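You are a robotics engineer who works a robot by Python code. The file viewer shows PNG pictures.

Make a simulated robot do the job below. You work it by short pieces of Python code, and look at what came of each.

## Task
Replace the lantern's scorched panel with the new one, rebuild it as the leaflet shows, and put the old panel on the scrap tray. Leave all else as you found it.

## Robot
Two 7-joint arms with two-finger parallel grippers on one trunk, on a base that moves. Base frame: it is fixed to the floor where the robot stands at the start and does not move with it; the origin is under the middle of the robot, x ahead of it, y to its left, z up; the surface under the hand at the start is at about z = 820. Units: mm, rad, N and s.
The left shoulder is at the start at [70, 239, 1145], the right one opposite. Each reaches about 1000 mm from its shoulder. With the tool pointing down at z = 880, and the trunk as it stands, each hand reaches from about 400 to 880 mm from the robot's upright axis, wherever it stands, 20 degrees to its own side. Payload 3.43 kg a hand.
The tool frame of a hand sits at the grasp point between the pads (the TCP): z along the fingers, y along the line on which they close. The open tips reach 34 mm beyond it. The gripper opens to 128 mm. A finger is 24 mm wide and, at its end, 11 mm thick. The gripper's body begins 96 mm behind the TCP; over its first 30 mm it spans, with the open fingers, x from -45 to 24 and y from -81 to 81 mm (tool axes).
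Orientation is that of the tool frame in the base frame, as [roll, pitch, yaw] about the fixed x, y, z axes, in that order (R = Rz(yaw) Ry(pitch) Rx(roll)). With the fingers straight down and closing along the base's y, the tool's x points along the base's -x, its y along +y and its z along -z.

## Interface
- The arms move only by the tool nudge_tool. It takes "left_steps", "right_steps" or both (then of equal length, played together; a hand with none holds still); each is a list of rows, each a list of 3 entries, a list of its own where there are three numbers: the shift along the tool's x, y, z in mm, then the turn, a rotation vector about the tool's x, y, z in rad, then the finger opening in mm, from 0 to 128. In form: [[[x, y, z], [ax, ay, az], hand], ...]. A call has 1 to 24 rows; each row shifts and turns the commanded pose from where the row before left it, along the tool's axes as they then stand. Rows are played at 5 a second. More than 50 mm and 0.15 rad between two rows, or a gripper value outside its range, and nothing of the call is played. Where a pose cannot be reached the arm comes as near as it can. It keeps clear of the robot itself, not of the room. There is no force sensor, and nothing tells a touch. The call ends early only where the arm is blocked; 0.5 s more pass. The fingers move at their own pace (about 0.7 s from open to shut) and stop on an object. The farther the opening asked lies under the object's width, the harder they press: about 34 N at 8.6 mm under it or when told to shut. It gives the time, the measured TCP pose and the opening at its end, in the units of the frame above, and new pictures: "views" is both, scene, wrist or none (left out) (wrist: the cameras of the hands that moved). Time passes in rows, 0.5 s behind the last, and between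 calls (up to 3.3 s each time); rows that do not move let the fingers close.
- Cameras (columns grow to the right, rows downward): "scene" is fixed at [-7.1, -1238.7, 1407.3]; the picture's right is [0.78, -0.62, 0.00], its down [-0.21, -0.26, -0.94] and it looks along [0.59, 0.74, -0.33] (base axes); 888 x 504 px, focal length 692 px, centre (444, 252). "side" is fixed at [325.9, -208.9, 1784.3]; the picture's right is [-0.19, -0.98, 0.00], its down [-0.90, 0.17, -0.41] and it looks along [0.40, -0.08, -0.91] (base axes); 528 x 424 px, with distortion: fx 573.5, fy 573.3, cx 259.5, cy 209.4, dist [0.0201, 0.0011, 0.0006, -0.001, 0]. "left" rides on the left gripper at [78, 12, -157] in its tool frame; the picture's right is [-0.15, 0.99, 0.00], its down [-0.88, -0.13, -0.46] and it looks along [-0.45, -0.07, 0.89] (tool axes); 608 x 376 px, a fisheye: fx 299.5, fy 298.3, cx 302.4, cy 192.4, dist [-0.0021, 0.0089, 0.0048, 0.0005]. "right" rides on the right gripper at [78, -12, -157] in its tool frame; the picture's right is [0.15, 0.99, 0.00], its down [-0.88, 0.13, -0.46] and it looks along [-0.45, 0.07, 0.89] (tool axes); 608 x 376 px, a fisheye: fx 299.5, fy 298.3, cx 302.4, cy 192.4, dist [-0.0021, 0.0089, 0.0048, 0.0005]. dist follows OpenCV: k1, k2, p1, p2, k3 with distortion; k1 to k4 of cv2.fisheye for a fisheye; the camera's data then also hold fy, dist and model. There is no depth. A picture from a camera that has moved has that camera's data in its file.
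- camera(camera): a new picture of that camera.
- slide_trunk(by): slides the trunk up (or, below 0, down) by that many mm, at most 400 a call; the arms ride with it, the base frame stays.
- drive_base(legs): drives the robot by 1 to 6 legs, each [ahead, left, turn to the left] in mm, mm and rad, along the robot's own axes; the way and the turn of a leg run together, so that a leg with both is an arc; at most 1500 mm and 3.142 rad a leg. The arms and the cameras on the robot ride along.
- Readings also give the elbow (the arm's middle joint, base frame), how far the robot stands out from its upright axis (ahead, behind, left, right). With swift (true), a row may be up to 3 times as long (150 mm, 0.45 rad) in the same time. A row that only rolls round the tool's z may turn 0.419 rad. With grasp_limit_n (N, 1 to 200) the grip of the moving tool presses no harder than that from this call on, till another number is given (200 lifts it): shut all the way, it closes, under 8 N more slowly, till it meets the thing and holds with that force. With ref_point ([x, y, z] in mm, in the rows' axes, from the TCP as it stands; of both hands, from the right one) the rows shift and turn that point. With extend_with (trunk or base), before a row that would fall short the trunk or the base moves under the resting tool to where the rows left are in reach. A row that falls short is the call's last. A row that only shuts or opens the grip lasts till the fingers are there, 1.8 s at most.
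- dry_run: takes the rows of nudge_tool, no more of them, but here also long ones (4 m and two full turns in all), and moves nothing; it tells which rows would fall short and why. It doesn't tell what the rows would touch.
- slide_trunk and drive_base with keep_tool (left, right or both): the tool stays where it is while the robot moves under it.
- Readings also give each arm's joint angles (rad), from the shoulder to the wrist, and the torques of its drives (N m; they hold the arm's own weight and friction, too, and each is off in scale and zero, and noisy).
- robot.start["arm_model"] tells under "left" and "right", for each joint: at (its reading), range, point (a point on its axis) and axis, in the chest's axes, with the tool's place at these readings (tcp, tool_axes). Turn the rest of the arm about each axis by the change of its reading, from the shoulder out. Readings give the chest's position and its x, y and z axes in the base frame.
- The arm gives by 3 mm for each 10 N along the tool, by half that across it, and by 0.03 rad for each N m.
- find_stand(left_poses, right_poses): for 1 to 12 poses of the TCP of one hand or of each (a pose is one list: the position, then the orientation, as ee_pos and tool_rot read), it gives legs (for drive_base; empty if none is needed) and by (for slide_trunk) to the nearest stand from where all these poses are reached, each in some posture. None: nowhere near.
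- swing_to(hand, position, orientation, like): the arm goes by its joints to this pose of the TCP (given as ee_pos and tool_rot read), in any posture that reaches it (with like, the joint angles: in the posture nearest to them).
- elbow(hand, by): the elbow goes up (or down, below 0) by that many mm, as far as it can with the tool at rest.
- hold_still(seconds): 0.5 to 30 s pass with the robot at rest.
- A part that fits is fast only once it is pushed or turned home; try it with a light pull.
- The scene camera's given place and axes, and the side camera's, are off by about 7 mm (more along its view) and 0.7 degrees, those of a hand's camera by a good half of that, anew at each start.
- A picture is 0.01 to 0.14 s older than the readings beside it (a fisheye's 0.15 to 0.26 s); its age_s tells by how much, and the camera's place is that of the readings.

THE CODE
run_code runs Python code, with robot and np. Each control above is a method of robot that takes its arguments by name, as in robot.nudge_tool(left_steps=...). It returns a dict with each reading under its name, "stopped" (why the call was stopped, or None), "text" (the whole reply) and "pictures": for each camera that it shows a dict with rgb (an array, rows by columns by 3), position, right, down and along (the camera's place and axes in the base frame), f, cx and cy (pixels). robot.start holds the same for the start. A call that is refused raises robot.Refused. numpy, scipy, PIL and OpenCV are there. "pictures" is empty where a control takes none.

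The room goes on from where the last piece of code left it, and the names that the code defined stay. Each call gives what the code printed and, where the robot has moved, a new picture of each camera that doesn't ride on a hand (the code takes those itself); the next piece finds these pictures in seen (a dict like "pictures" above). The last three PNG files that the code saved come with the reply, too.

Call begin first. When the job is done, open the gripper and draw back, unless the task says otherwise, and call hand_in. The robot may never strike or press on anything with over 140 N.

Request:
begin()

```text
The code runs in /workdir/runs/start0.
clock: 0.0
left_ee_pos: [521.7, -11.5, 1149.5]
left_tool_rot: [3.139, -0.002, 3.14]
left_gripper_width: 127.9
left_joint angles: [1.794, 0.204, -1.189, 1.665, -1.295, 1.963, -1.585]
left_joint torques: [24.67, 2.01, 8.66, -1.88, 0.06, 0.07, 0.35]
left_elbow: [482.5, 296.4, 1250.7]
right_ee_pos: [423.5, -426.8, 1153.9]
right_tool_rot: [3.139, -0.002, 3.141]
right_gripper_width: 127.9
right_joint angles: [-0.122, 2.126, 0.433, 2.025, -0.958, 1.559, -2.534]
right_joint torques: [9.27, 17.27, 7.61, -4.38, 0.06, 0.05, -0.01]
right_elbow: [126.0, -596.1, 1378.1]
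trunk travel left (down, up): [-625.0, 315.0]
robot x, y, heading: [0.8, -0.9, 0.001]
stands out: [584.0, 299.0, 367.0, 687.0]
chest position: [3.7, -1.8, 1143.6]
chest axes: [[1.0, 0.0, -0.0034], [0.0, 1.0, 0.0016], [0.0034, -0.0016, 1.0]]
at 0 s; pictures: scene, side
```

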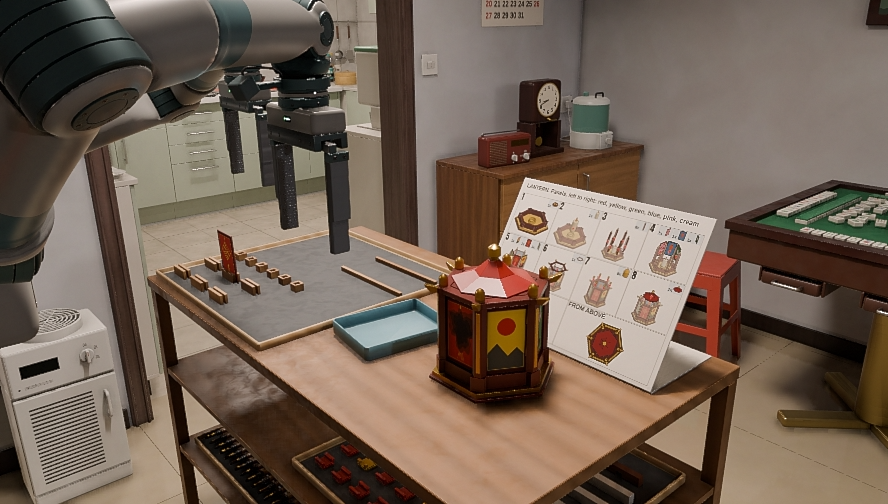

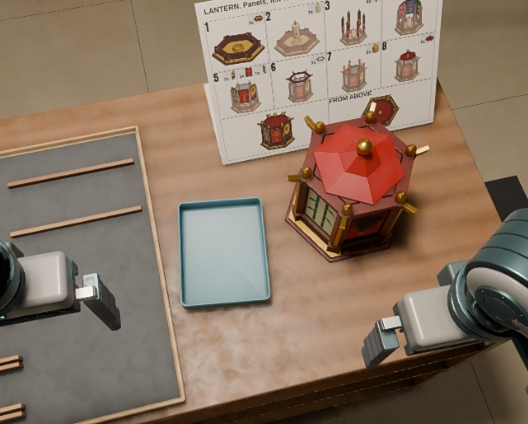

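```python
from PIL import Image
import numpy as np, cv2, json
print(robot.start.keys())
for k,v in robot.start.items():
    if k not in('pictures','text'): print(k, v)
def save(rgb,name,scale=1,crop=None):
    im=Image.fromarray(rgb)
    if crop: im=im.crop(crop)
    if scale!=1: im=im.resize((int(im.width*scale),int(im.height*scale)),Image.LANCZOS)
    im.save(name)
P=robot.start['pictures']
for k in P: print(k,{a:b for a,b in P[k].items() if a!='rgb'})
save(P['scene']['rgb'],'a.png',4,(420,160,740,420))
l=robot.camera(camera='left')['pictures']['left']; r=robot.camera(camera='right')['pictures']['right']
save(l['rgb'],'l.png',2); save(r['rgb'],'r.png',2)
print({a:b for a,b in l.items() if a!='rgb'})
```

```text
dict_keys(['stopped', 'text', 'clock', 'left_ee_pos', 'left_tool_rot', 'left_gripper_width', 'left_joint angles', 'left_joint torques', 'left_elbow', 'right_ee_pos', 'right_tool_rot', 'right_gripper_width', 'right_joint angles', 'right_joint torques', 'right_elbow', 'trunk travel left (down, up)', 'robot x, y, heading', 'stands out', 'chest position', 'chest axes', 'pictures', 'arm_model'])
stopped None
clock 0.0
left_ee_pos [521.7, -11.5, 1149.5]
left_tool_rot [3.139, -0.002, 3.14]
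left_gripper_width 127.9
left_joint angles [1.794, 0.204, -1.189, 1.665, -1.295, 1.963, -1.585]
left_joint torques [24.67, 2.01, 8.66, -1.88, 0.06, 0.07, 0.35]
left_elbow [482.5, 296.4, 1250.7]
right_ee_pos [423.5, -426.8, 1153.9]
right_tool_rot [3.139, -0.002, 3.141]
right_gripper_width 127.9
right_joint angles [-0.122, 2.126, 0.433, 2.025, -0.958, 1.559, -2.534]
right_joint torques [9.27, 17.27, 7.61, -4.38, 0.06, 0.05, -0.01]
right_elbow [126.0, -596.1, 1378.1]
trunk travel left (down, up) [-625.0, 315.0]
robot x, y, heading [0.8, -0.9, 0.001]
stands out [584.0, 299.0, 367.0, 687.0]
chest position [3.7, -1.8, 1143.6]
chest axes [[1.0, 0.0, -0.0034], [0.0, 1.0, 0.0016], [0.0034, -0.0016, 1.0]]
arm_model {'left': {'at': [1.7935, 0.20438, -1.18874, 1.66452, -1.29573, 1.9635, -1.58441], 'range': [[-1.15192, 2.96706], [-0.40143, 2.56563], [-2.56563, 2.56563], [0.03491, 2.51327], [-2.86234, 2.86234], [-2.00713, 2.00713], [-3.00197, 3.00197]], 'point': [[66.1, 165.2, 0.3], [66.1, 241.3, 0.2], [188.7, 267.5, 28.4], [478.2, 298.8, 107.3], [510.6, 203.3, 157.2], [513.0, -8.0, 245.2], [513.3, -8.1, 190.2]], 'axis': [[0.0, -1.0, 0.0016], [-0.2241, 0.0016, 0.9746], [-0.9543, -0.2034, -0.2191], [0.2817, -0.3666, -0.8867], [-0.0103, 0.9229, -0.3848], [0.9999, 0.0136, 0.0057], [-0.0058, 0.0022, 1.0]], 'slides': [False, False, False, False, False, False, False], 'tcp': [514.3, -8.5, 9.2], 'tool_axes': [[-1.0, 0.0001, -0.0058], [0.0001, 1.0, -0.0022], [0.0058, -0.0022, -1.0]]}, 'right': {'at': [-0.122, 2.12564, 0.43197, 2.02493, -0.95784, 1.55788, -2.53404], 'range': [[-1.15192, 2.96706], [-0.40143, 2.56563], [-2.56563, 2.56563], [0.03491, 2.51327], [-2.86234, 2.86234], [-2.00713, 2.00713], [-3.00197, 3.00197]], 'point': [[66.1, -161.4, 0.9], [66.1, -237.6, 1.0], [74.1, -346.7, 68.4],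 [123.6, -594.1, 233.7], [227.4, -554.4, 251.6], [415.2, -423.6, 249.4], [415.5, -423.7, 194.4]], 'axis': [[0.0, -1.0, 0.0016], [-0.993, 0.0002, 0.1183], [0.0623, -0.8492, 0.5245], [-0.3245, 0.4797, 0.8152], [0.8208, 0.5711, -0.0093], [-0.5712, 0.8208, -0.0047], [0.0057, -0.0017, -1.0]], 'slides': [False, False, False, False, False, False, False], 'tcp': [416.6, -424.0, 13.4], 'tool_axes': [[-1.0, -0.0004, -0.0057], [-0.0004, 1.0, -0.0017], [0.0057, -0.0017, -1.0]]}}
scene {'position': array([   -7.1, -1238.7,  1407.3]), 'right': array([ 0.7833, -0.6216,  0.    ]), 'down': array([-0.2075, -0.2615, -0.9426]), 'along': array([ 0.5859,  0.7384, -0.3339]), 'f': 692.4, 'cx': 444.0, 'cy': 252.0, 'age_s': 0.086}
right {'position': array([ 346.5, -440.4, 1310.9]), 'right': array([-0.1463,  0.9893,  0.0023]), 'down': array([0.881 , 0.1292, 0.455 ]), 'along': array([ 0.4499,  0.0686, -0.8904]), 'f': 299.5, 'cx': 302.4, 'cy': 192.4, 'fy': 298.3, 'dist': array([-0.0021,  0.0089,  0.0048,  0.0005]), 'model': 'fisheye', 'age_s': 0.162}
left {'position': array([ 4.4480e+02, -2.0000e-01,  1.3075e+03]), 'right': array([ 0.1473,  0.9891, -0.    ]), 'down': array([ 0.8809, -0.1311,  0.4548]), 'along': array([ 0.4498, -0.0671, -0.8907]), 'f': 299.5, 'cx': 302.4, 'cy': 192.4, 'fy': 298.3, 'dist': array([-0.0021,  0.0089,  0.0048,  0.0005]), 'model': 'fisheye', 'age_s': 0.184}
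side {'position': array([ 325.9, -208.9, 1784.3]), 'right': array([-0.1909, -0.9816,  0.    ]), 'down': array([-0.8962,  0.1743, -0.4081]), 'along': array([ 0.4006, -0.0779, -0.9129]), 'f': 573.5, 'cx': 259.5, 'cy': 209.4, 'fy': 573.3, 'dist': array([ 0.0201,  0.0011,  0.0006, -0.001 ,  0.    ]), 'model': 'radial', 'age_s': 0.071}
{'position': array([ 4.4480e+02, -2.0000e-01,  1.3075e+03]), 'right': array([ 0.1473,  0.9891, -0.    ]), 'down': array([ 0.8809, -0.1311,  0.4548]), 'along': array([ 0.4498, -0.0671, -0.8907]), 'f': 299.5, 'cx': 302.4, 'cy': 192.4, 'fy': 298.3, 'dist': array([-0.0021,  0.0089,  0.0048,  0.0005]), 'model': 'fisheye', 'age_s': 0.184}
at 0 s; pictures: a.png, l.png, r.png
```

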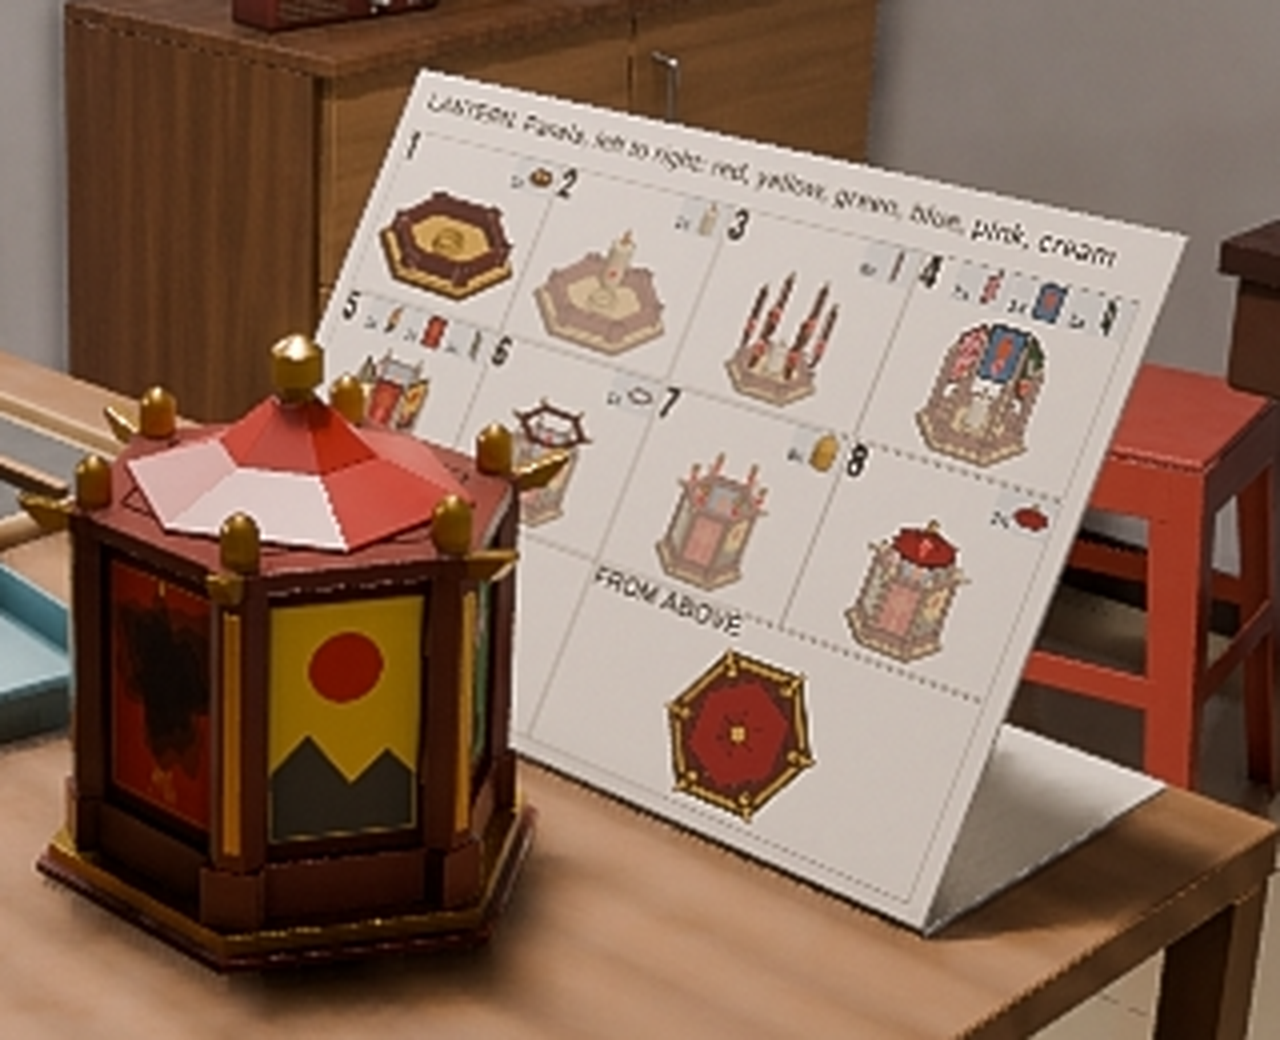

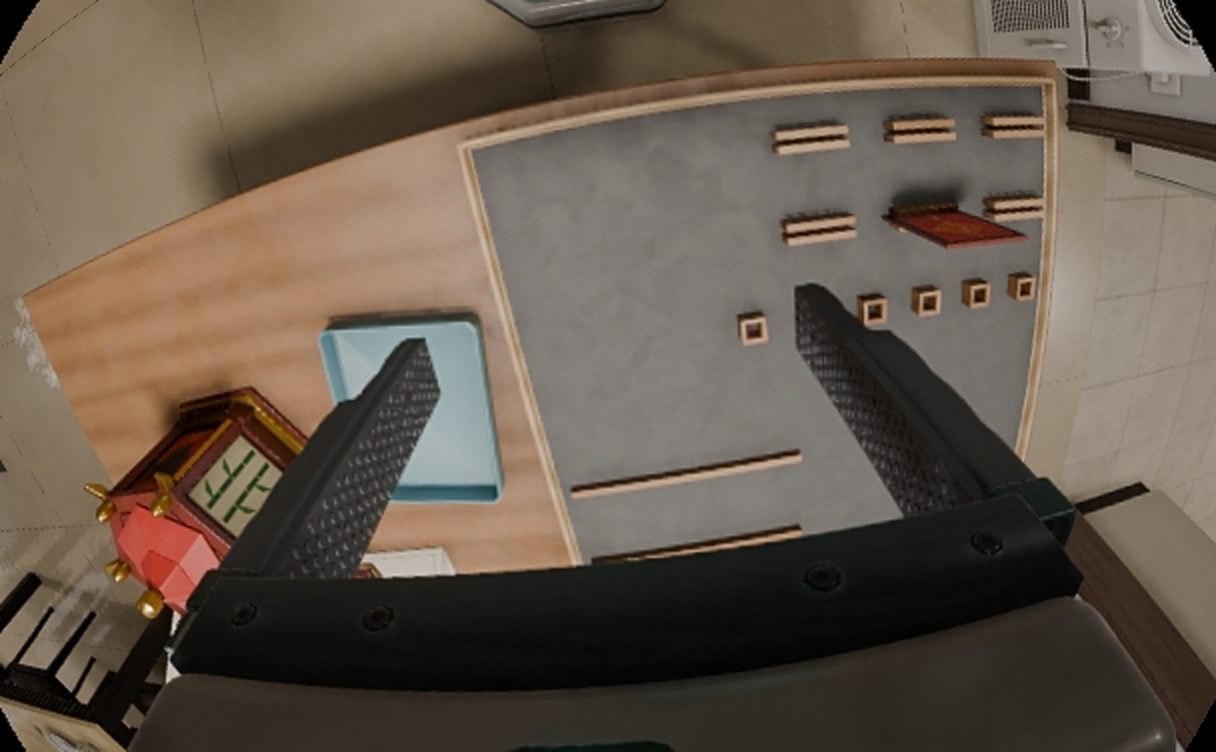

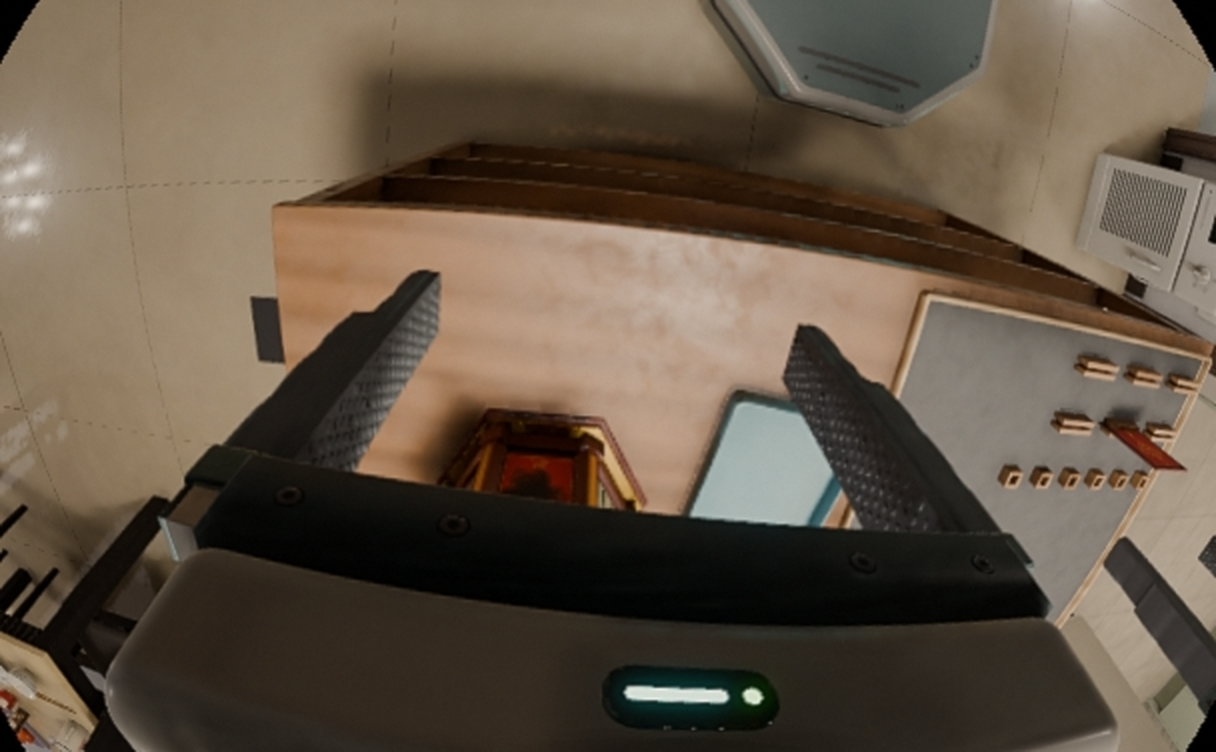

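```python
from scipy.spatial.transform import Rotation as Rot
def ray(c,u,v):
    u=float(u);v=float(v)
    fx=c['f'];fy=c.get('fy',fx)
    x=(u-c['cx'])/fx;y=(v-c['cy'])/fy
    m=c.get('model')
    if m=='fisheye':
        td=np.hypot(x,y);t=td;k=c['dist']
        for _ in range(20):
            t-= (t*(1+k[0]*t**2+k[1]*t**4+k[2]*t**6+k[3]*t**8)-td)/(1+3*k[0]*t**2+5*k[1]*t**4+7*k[2]*t**6+9*k[3]*t**8)
        s=np.sin(t)/td if td>1e-9 else 1
        d=np.array([x*s,y*s,np.cos(t)])
    elif m=='radial':
        K=np.array([[fx,0,c['cx']],[0,fy,c['cy']],[0,0,1]])
        p=cv2.undistortPoints(np.array([[[u,v]]]),K,np.array(c['dist']))[0,0]
        d=np.array([p[0],p[1],1])
    else: d=np.array([x,y,1])
    w=d[0]*np.array(c['right'])+d[1]*np.array(c['down'])+d[2]*np.array(c['along'])
    return w/np.linalg.norm(w)
def proj(c,p):
    p=np.atleast_2d(np.array(p,float))-c['position']
    X=p@c['right'];Y=p@c['down'];Z=p@c['along']
    fx=c['f'];fy=c.get('fy',fx);m=c.get('model')
    if m=='fisheye':
        r=np.hypot(X,Y)+1e-12;t=np.arctan2(r,Z);k=c['dist']
        td=t*(1+k[0]*t**2+k[1]*t**4+k[2]*t**6+k[3]*t**8)
        x=X/r*td;y=Y/r*td
    elif m=='radial':
        k=c['dist'];a=X/Z;b=Y/Z;r2=a*a+b*b
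        s=1+k[0]*r2+k[1]*r2*r2+k[4]*r2**3
        x=a*s+2*k[2]*a*b+k[3]*(r2+2*a*a);y=b*s+k[2]*(r2+2*b*b)+2*k[3]*a*b
    else: x=X/Z;y=Y/Z
    o=np.stack([x*fx+c['cx'],y*fy+c['cy']],1)
    return o[0] if len(o)==1 else o
def onz(c,u,v,z):
    d=ray(c,u,v);return c['position']+d*(z-c['position'][2])/d[2]
def tri(obs):
    A=np.zeros((3,3));b=np.zeros(3)
    for c,u,v in obs:
        d=ray(c,u,v);M=np.eye(3)-np.outer(d,d);A+=M;b+=M@c['position']
    p=np.linalg.solve(A,b)
    return p,[np.round(proj(c,p)-[u,v],1) for c,u,v in obs]
np.set_printoptions(precision=2,suppress=True,linewidth=150)
save(P['side']['rgb'],'a.png',4,(190,0,470,280))
save(P['scene']['rgb'],'b.png',4,(140,210,460,380))
print(tri([(P['side'],364,146),(P['scene'],494,250)]))
print(onz(P['side'],186,306,820),onz(P['side'],270,302,820),onz(P['side'],179,203,820),onz(P['side'],261,198,820))
print(onz(P['side'],185,402,820),onz(P['side'],137,127,820))
```

```text
(array([ 727.84, -447.53, 1030.51]), [array([-0.4,  1.2]), array([ 0.9, -0.6])])
[ 595.32 -133.24  820.  ] [ 574.63 -275.65  820.  ] [ 790.23 -147.51  820.  ] [ 771.31 -298.35  820.  ]
[ 440.99 -110.2   820.  ] [969.21 -88.85 820.  ]
at 0 s; pictures: a.png, b.png
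```

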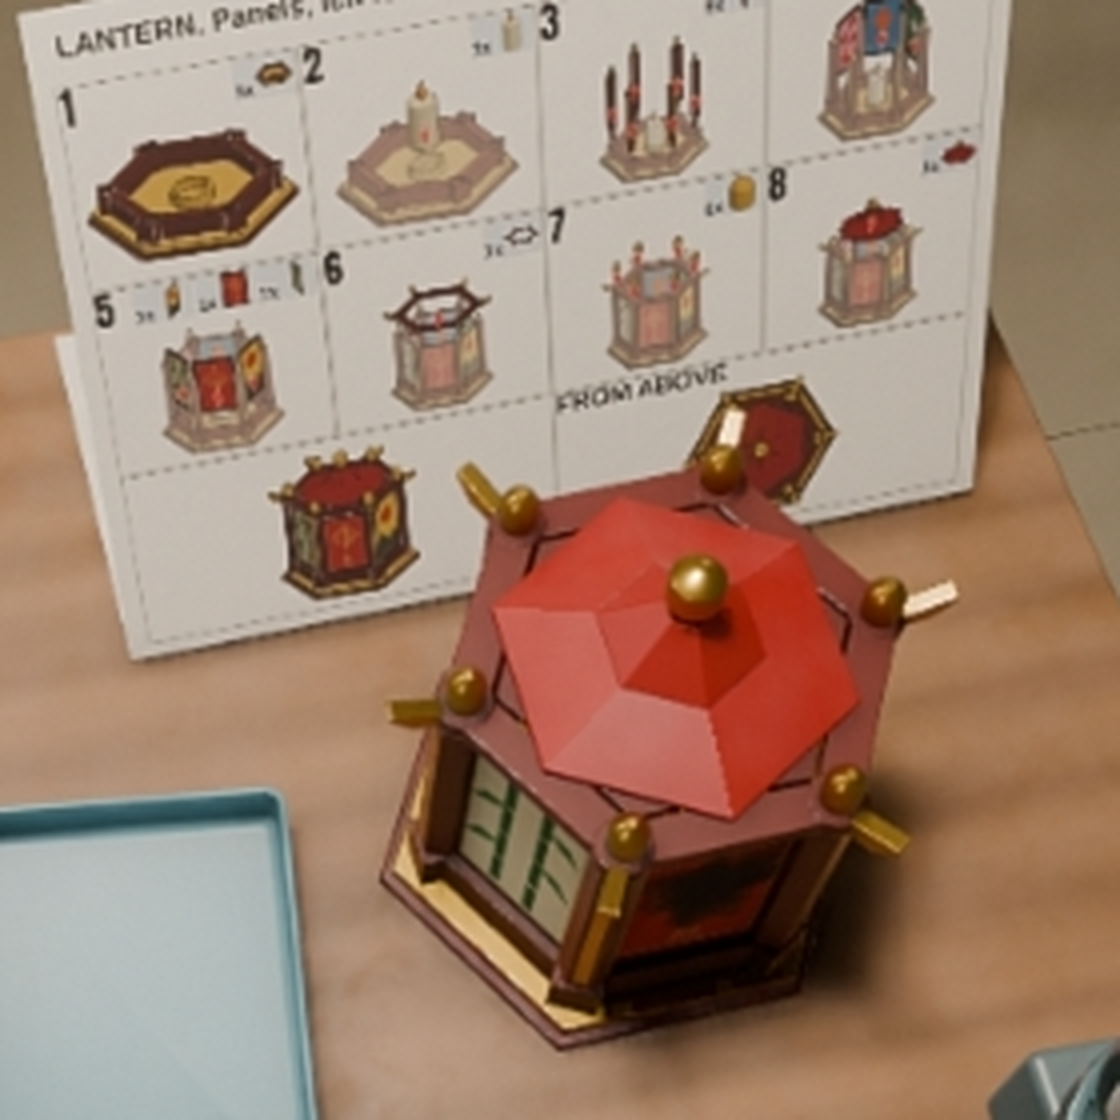

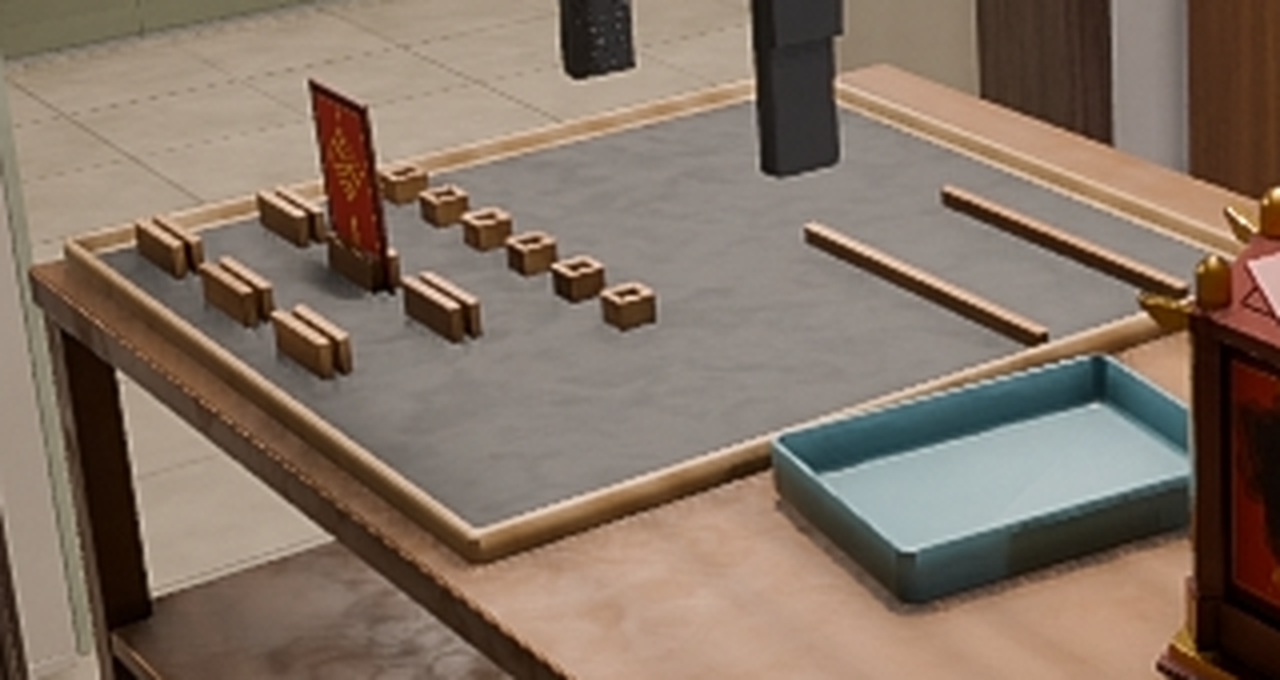

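```python
S=P['side'];C=P['scene']
print('leaf BL',onz(S,223,164,820),'BR',onz(S,433,122,820),onz(C,652,393,820))
print('leaf TL',tri([(S,195,2),(C,526,177)]))
caps_s=[(190+517/4,507/4),(190+722/4,467/4),(190+884/4,600/4),(190+843/4,788/4),(190+628/4,835/4),(190+464/4,689/4)]
caps_c=[(420+345/4,160+392/4),(420+494/4,160+444/4),(420+452/4,160+520/4),(420+239/4,160+537/4),(420+92/4,160+476/4),(420+156/4,160+408/4)]
for a,b in zip(caps_s,caps_c): print(tri([(S,)+a,(C,)+b]))
L0=l;R0=r
print('panel',onz(l,940/2,215/2,835), onz(C,140+365/4,210+275/4,830))
print('table edge',onz(r,140,103,820),onz(r,450,133,820),onz(l,13,147,820),onz(l,526,30,820))
print('base',onz(r,448,62,150))
st=robot.start
def upd(r):
    global st
    st=r
    if r.get('stopped'): print('STOPPED',r['stopped'])
    return r
def pose(h):
    return np.array(st[h+'_ee_pos'],float),Rot.from_euler('xyz',st[h+'_tool_rot']).as_matrix()
```

```text
leaf BL [ 855.59 -240.93  820.  ] BR [ 869.28 -663.49  820.  ] [ 862.88 -682.04  820.  ]
leaf TL (array([1012.2 , -235.58, 1073.91]), [array([-0.7,  2.6]), array([ 1.5, -1.2])])
(array([ 801.2, -400.1,  986. ]), [array([-0.2,  0.7]), array([ 0.5, -0.3])])
(array([ 804.34, -487.4 ,  986.39]), [array([-0.1,  0.3]), array([ 0.2, -0.1])])
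(array([ 731.79, -534.3 ,  985.73]), [array([-0.1,  0.2]), array([ 0.2, -0.1])])
(array([ 655.09, -494.36,  985.37]), [array([-0.1,  0.3]), array([ 0.2, -0.1])])
(array([ 651.14, -407.93,  985.18]), [array([-0.2,  0.6]), array([ 0.5, -0.2])])
(array([ 724.62, -360.61,  984.47]), [array([-0.2,  0.7]), array([ 0.5, -0.3])])
panel [560.85 279.22 835.  ] [518.58 194.42 830.  ]
table edge [ 457.67 -717.92  820.  ] [ 433.91 -152.95  820.  ] [ 463.92 -715.58  820.  ] [416.4  422.97 820.  ]
base [259.59 144.58 150.  ]
at 0 s; pictures: none, as the robot has not moved
```

```python
r=upd(robot.drive_base(legs=[[50,-250,0]]))
print(r['text'])
CMD={}   # commanded poses that I track
GR={'left':128,'right':128}
def Rdown(yaw=0.0,tilt=0.0):
    # fingers down, yaw (deg) about the vertical; tilt>0 swings the fingers ahead (away from the camera side)
    return Rot.from_euler('z',yaw,degrees=True).as_matrix()@Rot.from_euler('y',-tilt,degrees=True).as_matrix()@np.diag([-1.,1,-1])
def mkrows(p0,R0,p1,R1,g,step=40,astep=0.13,n=None):
    rv=Rot.from_matrix(R0.T@R1).as_rotvec()
    d=np.array(p1,float)-p0
    if n is None: n=max(1,int(np.ceil(np.linalg.norm(d)/step-1e-9)),int(np.ceil(np.linalg.norm(rv)/astep-1e-9)))
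    rows=[];R=R0.copy()
    for i in range(n):
        rows.append([(R.T@d/n).tolist(),(rv/n).tolist(),float(g)])
        R=R@Rot.from_rotvec(rv/n).as_matrix()
    return rows
def play(h,rows,**kw):
    r=None
    for i in range(0,len(rows),24):
        r=upd(robot.nudge_tool(**{h+'_steps':rows[i:i+24]},**kw))
        if r['stopped']: break
    return r
def eul(R): return Rot.from_matrix(R).as_euler('xyz').tolist()
p,R=pose('right')
print(robot.dry_run(right_steps=mkrows(p,R,[800,-450,1200],Rdown(0,40),128))['text'])
```

```text
clock: 2.8
left_ee_pos: [572.5, -262.1, 1150.7]
left_tool_rot: [3.139, -0.002, 3.14]
left_gripper_width: 127.9
left_joint angles: [1.794, 0.204, -1.189, 1.663, -1.295, 1.965, -1.585]
left_joint torques: [24.79, 1.25, 8.15, -2.38, -0.16, 0.15, 0.33]
left_elbow: [533.3, 45.5, 1249.8]
right_ee_pos: [474.6, -679.0, 1152.1]
right_tool_rot: [3.139, -0.002, -3.14]
right_gripper_width: 127.9
right_joint angles: [-0.122, 2.126, 0.431, 2.025, -0.956, 1.559, -2.534]
right_joint torques: [9.75, 16.36, 7.28, -4.6, 0.03, 0.06, -0.05]
right_elbow: [177.9, -846.5, 1376.1]
trunk travel left (down, up): [-625.0, 315.0]
robot x, y, heading: [49.7, -249.7, -0.0]
stands out: [584.0, 299.0, 367.0, 687.0]
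chest position: [54.4, -250.9, 1144.1]
chest axes: [[1.0, 0.0006, -0.0034], [-0.0006, 1.0, 0.0016], [0.0034, -0.0016, 1.0]]
every row is in reach
at 3 s; pictures: scene, side
```

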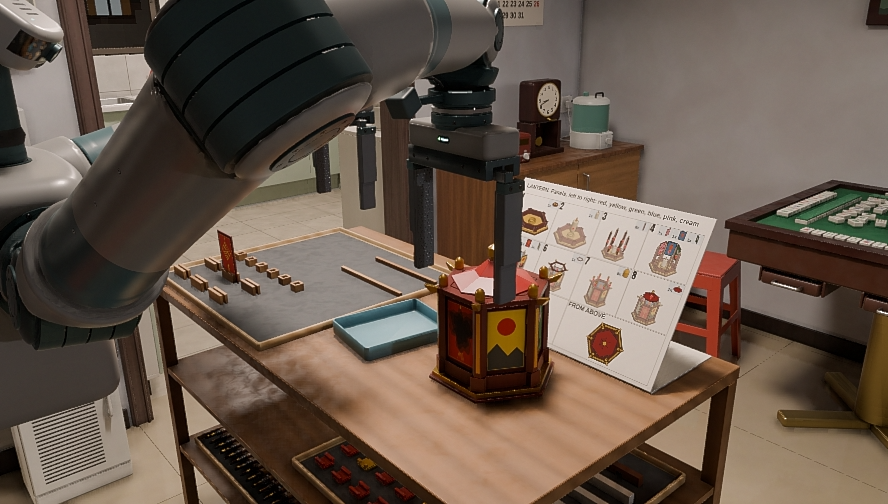

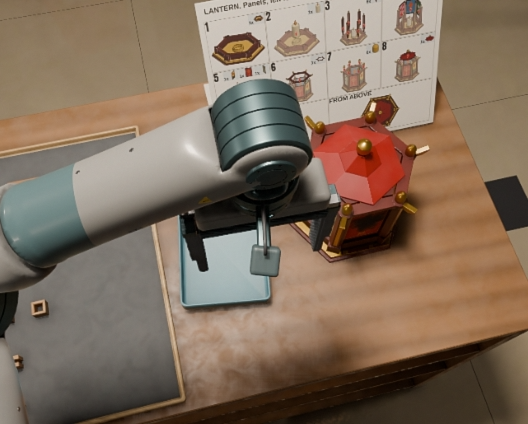

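```python
def go(h,p1=None,R1=None,g=None,step=40,astep=0.13,n=None,d=None,**kw):
    p0,R0=CMD.get(h) or pose(h)
    if d is not None: p1=p0+np.array(d,float)
    if p1 is None:p1=p0
    if R1 is None:R1=R0
    if g is not None: GR[h]=g
    rows=mkrows(p0,R0,p1,R1,GR[h],step,astep,n)
    r=play(h,rows,**kw)
    CMD[h]=(np.array(p1,float),R1)
    pm,Rm=pose(h)
    print(h,'at',pm,'err',pm-p1,'rot err(deg)',np.degrees(Rot.from_matrix(Rm@R1.T).as_rotvec()),'w',st[h+'_gripper_width'])
    if r['stopped']: CMD.pop(h)
    return r
PIC={}
def shot(cam,name,scale=2,crop=None,flip=True):
    r=robot.camera(camera=cam);c=r['pictures'][cam]
    if cam in('left','right'):
        c['tcp']=pose(cam)
    PIC[name]=c
    if scale: save(c['rgb'],name+'.png',scale,crop)
    return c
go('left',[520,80,1180],Rdown(0,0))
go('right',[600,-560,1220],Rdown(0,10))
go('right',[860,-455,1150],Rdown(0,20))
c=shot('right','leaf1',0)
save(np.ascontiguousarray(c['rgb'][::-1,::-1]),'a.png',2.5)
```

```text
left at [ 519.    81.8 1179.8] err [-1.   1.8 -0.2] rot err(deg) [ 0.15  0.11 -0.09] w 127.9
right at [ 598.  -561.6 1221.7] err [-2.  -1.6  1.7] rot err(deg) [-0.15 -0.14 -0.17] w 127.9
right at [ 781.7 -487.7 1170.6] err [-78.3 -32.7  20.6] rot err(deg) [-0.03  2.64 -0.04] w 127.9
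at 10 s; pictures: scene, side, a.png
```

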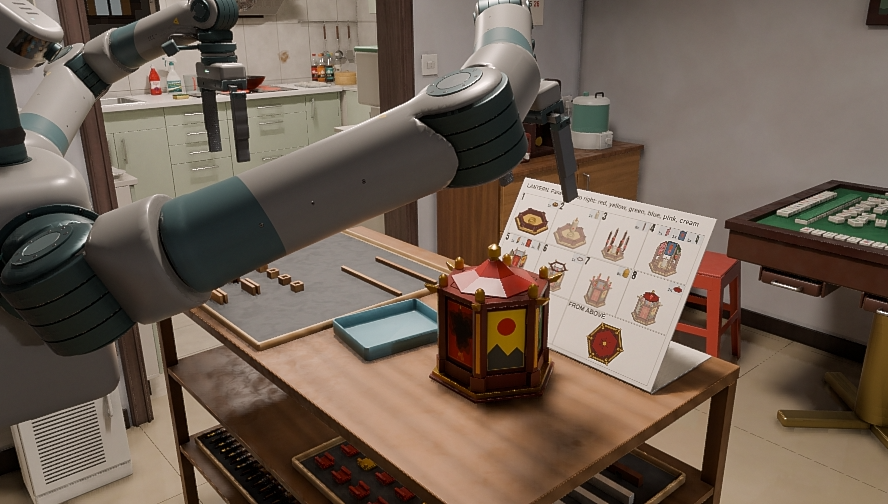

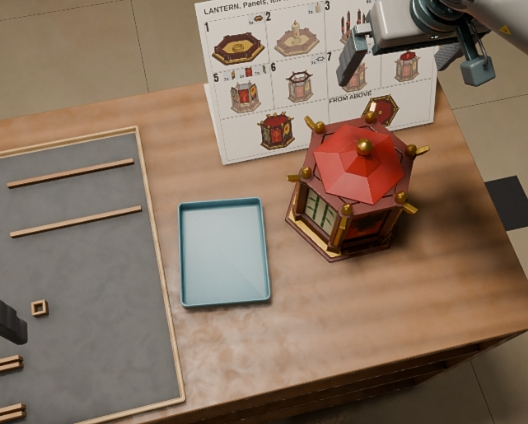

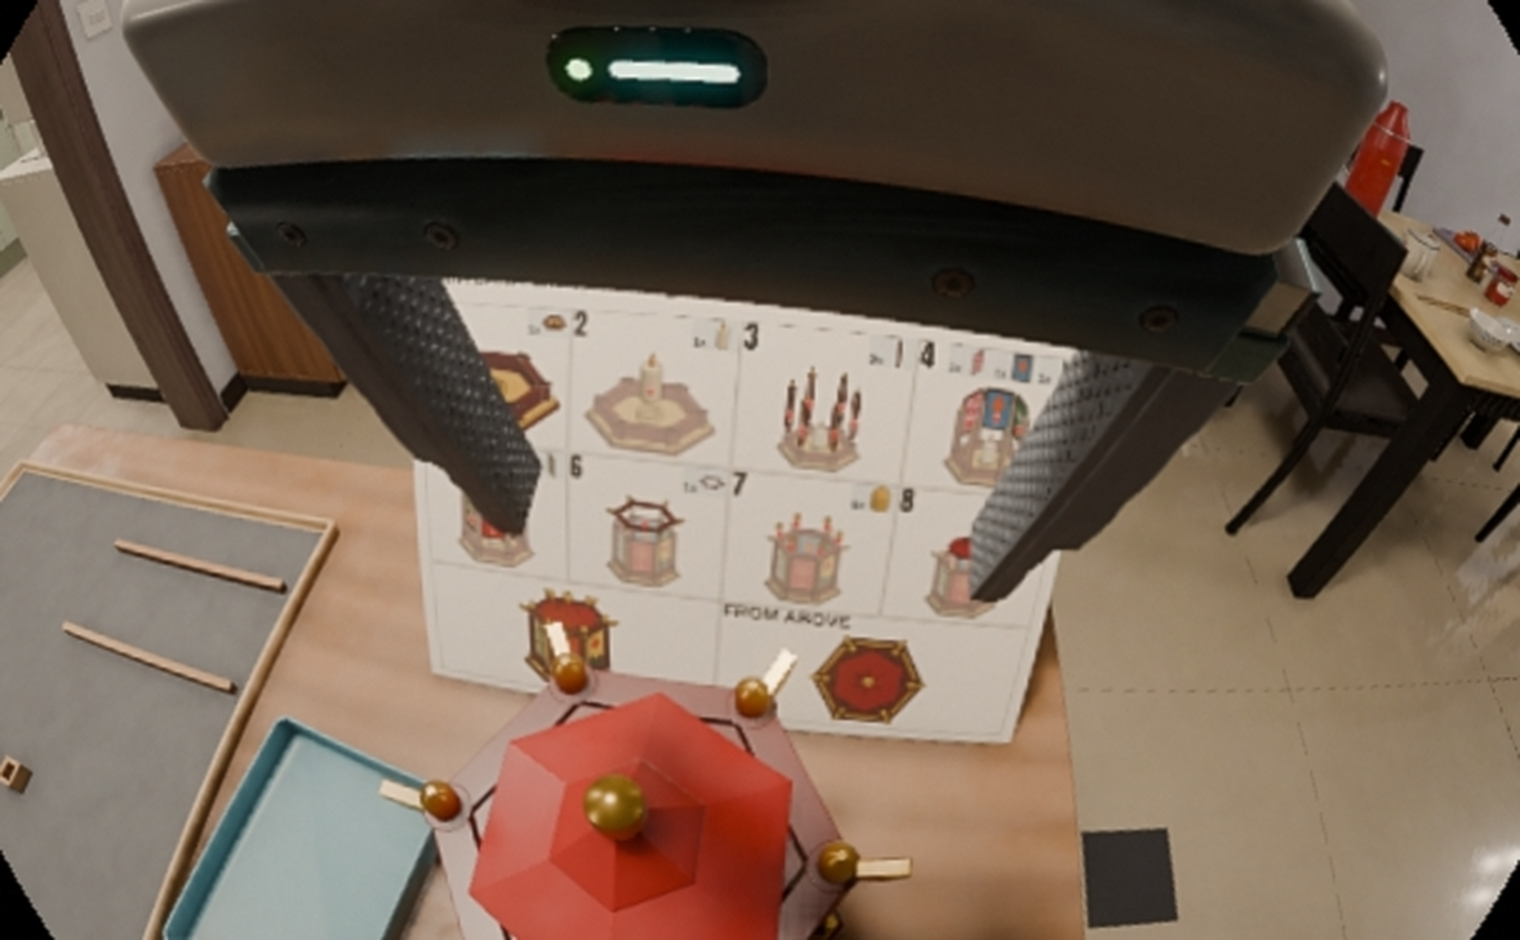

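```python
print(st['text'])
CMD.pop('right')
p,R=pose('right')
print(robot.dry_run(right_steps=mkrows(p,R,[860,-455,1150],Rdown(0,20),128))['text'])
print(robot.dry_run(right_steps=mkrows(p,R,[900,-500,1130],Rdown(0,35),128))['text'])
```

```text
clock: 10.4
left_ee_pos: [518.2, 82.4, 1179.8]
left_tool_rot: [3.141, -0.002, 3.14]
left_gripper_width: 127.9
left_joint angles: [2.227, 1.012, -1.637, 1.958, -1.052, 1.881, -2.124]
left_joint torques: [15.68, -7.29, 8.23, -4.24, -0.11, 0.11, 0.28]
left_elbow: [322.8, 333.6, 1300.8]
right_ee_pos: [781.7, -487.7, 1170.6]
right_tool_rot: [-3.141, 0.303, 3.141]
right_gripper_width: 127.9
right_joint angles: [-1.15, 2.553, 1.546, 1.363, -1.485, 1.63, -2.365]
right_joint torques: [23.86, 3.4, 9.03, -2.02, -0.25, -0.27, 0.01]
right_elbow: [465.8, -700.5, 1296.2]
right hand out of reach, approached as far as the arm can: row 6 (row 6: joint 1, 2 at its end (1 is at the shoulder); short by 13.0 mm and 0.0 rad)
right joints allow a turn about the tool's z of: [5.236, -0.524]
trunk travel left (down, up): [-625.0, 315.0]
robot x, y, heading: [49.7, -249.7, -0.0]
stands out: [753.0, 299.0, 661.0, 524.0]
chest position: [55.1, -250.5, 1144.5]
chest axes: [[1.0, 0.0005, -0.0037], [-0.0005, 1.0, -0.0006], [0.0037, 0.0006, 1.0]]
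right hand would fall short: row 1, 2, 3 (row 1: joint 1, 2 at its end (1 is at the shoulder); short by 29.0 mm and 0.017 rad; another posture of the arm reaches the last pose; with extend_with the robot looks for a place from which the rows are in reach)
right hand would fall short: row 1, 3, 4 (row 1: joint 1, 2 at its end (1 is at the shoulder); short by 21.0 mm and 0.052 rad; another posture of the arm reaches the last pose; with extend_with the robot looks for a place from which the rows are in reach)
at 10 s; pictures: scene, side
```

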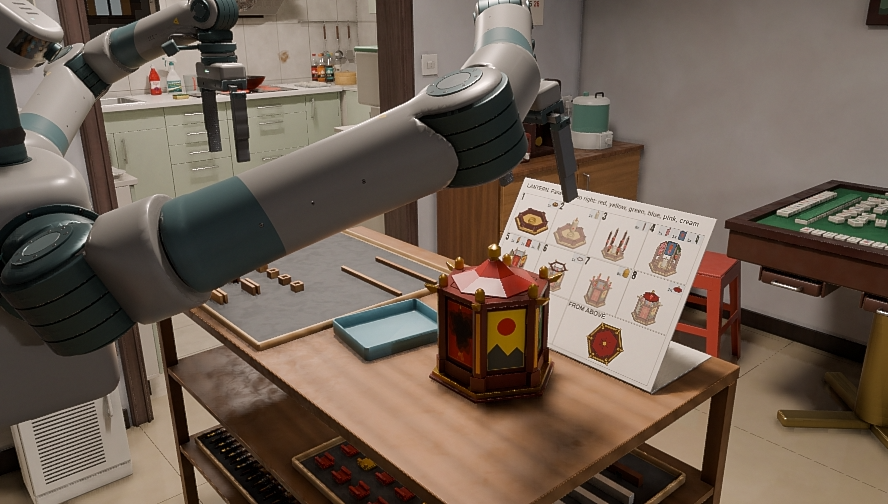

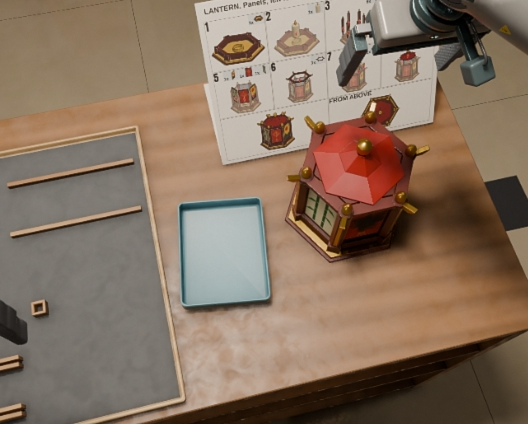

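```python
from scipy.optimize import least_squares
AM=robot.start['arm_model']
def chest():
    return np.array(st['chest position'],float),np.array(st['chest axes'],float).T
def fk(h,q,ch=None,full=False):
    m=AM[h];R=np.eye(3);t=np.zeros(3);pts=[]
    for i in range(7):
        a=np.array(m['axis'][i]);a=a/np.linalg.norm(a);p=np.array(m['point'][i])
        pts.append(R@p+t)
        Ri=Rot.from_rotvec(a*(q[i]-m['at'][i])).as_matrix()
        t=t+R@(p-Ri@p);R=R@Ri
    cp,cR=ch or chest()
    P_=cp+cR@(R@np.array(m['tcp'])+t);RR=cR@R@np.array(m['tool_axes']).T
    if full: return P_,RR,[cp+cR@x for x in pts]
    return P_,RR
for h in('left','right'):
    a,b=fk(h,st[h+'_joint angles']);print(a,pose(h)[0],np.degrees(Rot.from_matrix(b@pose(h)[1].T).as_rotvec()))
def ik(h,p,R,q0,ch=None,w=3.0):
    rg=np.array(AM[h]['range']);mid=rg.mean(1);hw=(rg[:,1]-rg[:,0])/2
    def f(q):
        a,b=fk(h,q,ch)
        return np.r_[a-p,300*Rot.from_matrix(b@R.T).as_rotvec(),w*((q-mid)/hw)**3]
    s=least_squares(f,np.clip(q0,rg[:,0]+1e-3,rg[:,1]-1e-3),bounds=(rg[:,0],rg[:,1]),max_nfev=80)
    q=s.x;return q,np.linalg.norm(s.fun[:6]),np.min(np.minimum(q-rg[:,0],rg[:,1]-q))
def iks(h,p,R,ch=None,n=14):
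    rg=np.array(AM[h]['range']);rs=np.random.RandomState(0);out=[]
    for i in range(n):
        q,e,m=ik(h,np.array(p,float),R,rs.uniform(rg[:,0],rg[:,1]),ch)
        if e<2 and not any(np.abs(q-o[0]).max()<0.25 for o in out): out.append((q,m,fk(h,q,ch,True)[2][3]))
    return sorted(out,key=lambda o:-o[1])
cp,cR=chest()
for dz in(0,150):
  for p in([728,-447,1030],[600,-20,850]):
    print(dz,p)
    for o in iks('right',p,Rdown(0),(cp+[0,0,dz],cR)): print('  ',o[0],round(o[1],2),o[2])
```

```text
[ 514.6    83.59 1180.52] [ 518.2   82.4 1179.8] [-0.17 -0.32  0.14]
[ 777.92 -486.47 1172.55] [ 781.7 -487.7 1170.6] [-0.11 -0.09  0.02]
0 [728, -447, 1030]
   [ 1.9   0.55 -1.8   1.45 -1.29  1.56 -2.28] 0.45 [ 485.86 -683.09 1262.21]
   [ 1.88  0.55 -1.77  1.45  1.84 -1.57  0.87] 0.43 [ 487.04 -684.21 1256.52]
0 [600, -20, 850]
   [ 1.52 -0.25 -1.67  1.19  1.55 -1.47  1.45] 0.15 [ 526.83 -348.54 1119.62]
   [ 1.55 -0.26 -1.72  1.19 -1.54  1.43 -1.69] 0.14 [ 526.89 -346.99 1132.08]
150 [728, -447, 1030]
   [ 1.64  0.57 -1.76  1.49 -1.5   1.42 -2.23] 0.59 [ 499.29 -691.42 1314.3 ]
   [ 1.6   0.57 -1.71  1.5   1.61 -1.45  0.92] 0.55 [ 498.86 -692.91 1303.86]
150 [600, -20, 850]
   [ 1.19 -0.29 -1.62  1.02  1.23 -1.43  1.34] 0.11 [ 493.64 -335.73 1144.63]
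   [ 1.25 -0.29 -1.72  1.02 -1.81  1.36 -1.78] 0.11 [ 499.65 -333.79 1162.63]
at 10 s; pictures: none, as the robot has not moved
```

```python
def short(r):
    return [l for l in r['text'].split('\n') if ('short' in l or 'blocked' in l or 'reach' in l or 'touch' in l)]
def go(h,p1=None,R1=None,g=None,step=40,astep=0.13,n=None,d=None,quiet=False,**kw):
    p0,R0=CMD.get(h) or pose(h)
    if d is not None: p1=p0+np.array(d,float)
    if p1 is None:p1=p0
    if R1 is None:R1=R0
    if g is not None: GR[h]=g
    rows=mkrows(p0,R0,p1,R1,GR[h],step,astep,n)
    bad=False
    for i in range(0,len(rows),24):
        r=upd(robot.nudge_tool(**{h+'_steps':rows[i:i+24]},**kw))
        if r['stopped'] or short(r): bad=True;print('!!',short(r));break
    CMD[h]=(np.array(p1,float),R1)
    pm,Rm=pose(h)
    if not quiet: print(h,'at',pm,'err',pm-p1,'rot err(deg)',np.degrees(Rot.from_matrix(Rm@R1.T).as_rotvec()),'w',st[h+'_gripper_width'])
    if bad:
        CMD.pop(h); raise RuntimeError('move fell short')
    return r
go('right',[600,-600,1200],Rdown(0,10))
upd(robot.slide_trunk(by=120));CMD.clear()
print(pose('right')[0],pose('left')[0])
q,e,m=ik('right',np.array([620,-560,1280.]),Rdown(0,10),[1.64,0.57,-1.76,1.49,-1.5,1.42,-2.23]);print(q,e,m)
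r=upd(robot.swing_to(hand='right',position=[620,-560,1280],orientation=eul(Rdown(0,10)),like=q.tolist()));print(r['text'])
```

```text
right at [ 599.8 -600.4 1200.6] err [-0.2 -0.4  0.6] rot err(deg) [ 0.15 -0.03 -0.07] w 127.9
[ 598.4 -600.4 1320.6] [ 518.8   82.6 1297.7]
[ 2.2   0.9  -1.76  1.82 -1.26  1.67 -2.23] 0.020063116744675685 0.34111156315379043
clock: 23.0
left_ee_pos: [517.9, 80.9, 1299.5]
left_tool_rot: [3.139, -0.002, 3.14]
left_gripper_width: 127.9
left_joint angles: [2.231, 1.011, -1.644, 1.955, -1.051, 1.881, -2.128]
left_joint torques: [15.92, -7.5, 8.44, -3.95, -0.04, 0.17, 0.2]
left_elbow: [324.9, 336.6, 1417.8]
right_ee_pos: [620.0, -560.6, 1281.4]
right_tool_rot: [-3.14, 0.174, 3.138]
right_gripper_width: 127.9
right_joint angles: [2.154, 0.909, -1.682, 1.829, -1.276, 1.71, -2.21]
right_joint torques: [18.21, -7.4, 8.92, -2.8, -0.03, 0.0, 0.01]
right_elbow: [363.2, -809.0, 1423.5]
trunk travel left (down, up): [-745.0, 195.0]
robot x, y, heading: [49.7, -249.7, -0.0]
stands out: [597.0, 299.0, 660.0, 634.0]
chest position: [54.5, -250.8, 1264.5]
chest axes: [[1.0, 0.0006, -0.0033], [-0.0006, 1.0, -0.0001], [0.0033, 0.0001, 1.0]]
at 23 s; pictures: scene, side
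```

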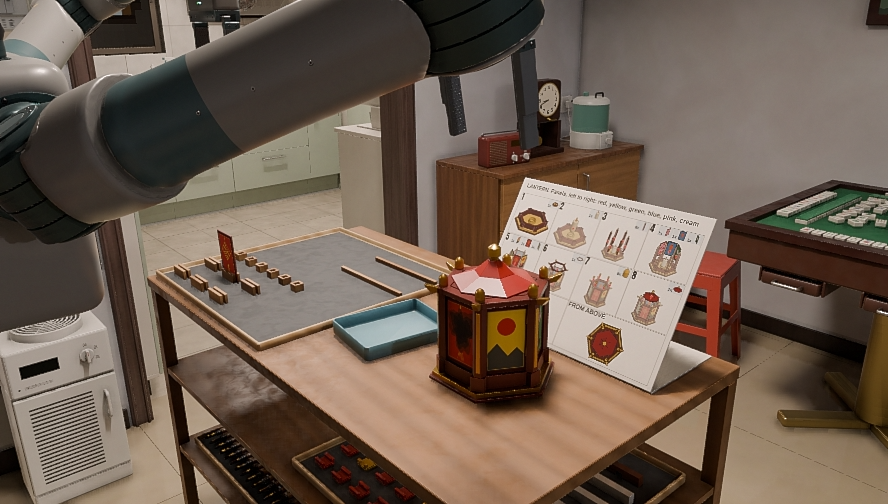

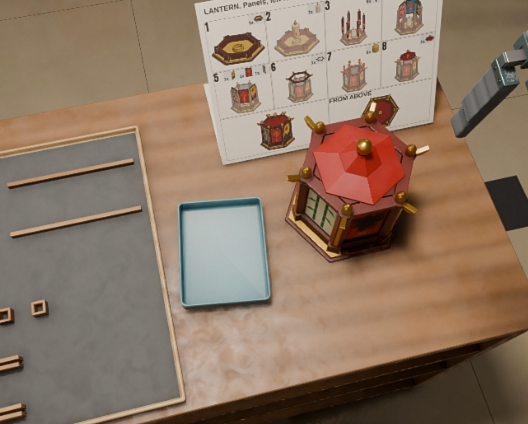

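```python
def rect(c,center,u,v,w,h,s):
    # orthographic resample on a plane; u to the right, v downward
    U,V=np.meshgrid((np.arange(int(w*s))-w*s/2)/s,(np.arange(int(h*s))-h*s/2)/s)
    pts=np.array(center,float)+U[...,None]*np.array(u,float)+V[...,None]*np.array(v,float)
    q=proj(c,pts.reshape(-1,3)).reshape(U.shape+(2,)).astype(np.float32)
    return cv2.remap(c['rgb'],q[...,0],q[...,1],cv2.INTER_CUBIC)
go('right',[800,-560,1200],Rdown(0,40))
go('right',[925,-560,1085],Rdown(0,42))
c=shot('right','leaf2',0)
save(np.ascontiguousarray(c['rgb'][::-1,::-1]),'a.png',2.5)
lu=np.array([0.035,-1,0]);lv=np.array([-0.513,-0.018,-0.858])
save(rect(c,[940,-550,940],lu,lv,260,280,4.5),'b.png')
go('right',[915,-360,1085],Rdown(0,42))
c=shot('right','leaf3',0)
save(rect(c,[935,-350,940],lu,lv,260,280,4.5),'c.png')
```

```text
right at [ 797.7 -559.4 1198.9] err [-2.3  0.6 -1.1] rot err(deg) [0.11 0.24 0.42] w 127.9
right at [ 925.2 -558.9 1081.9] err [ 0.2  1.1 -3.1] rot err(deg) [ 0.11 -0.17  0.53] w 127.9
right at [ 914.5 -357.4 1084.8] err [-0.5  2.6 -0.2] rot err(deg) [ 0.07 -0.05  0.44] w 127.9
at 29 s; pictures: scene, side, a.png, b.png, c.png
```

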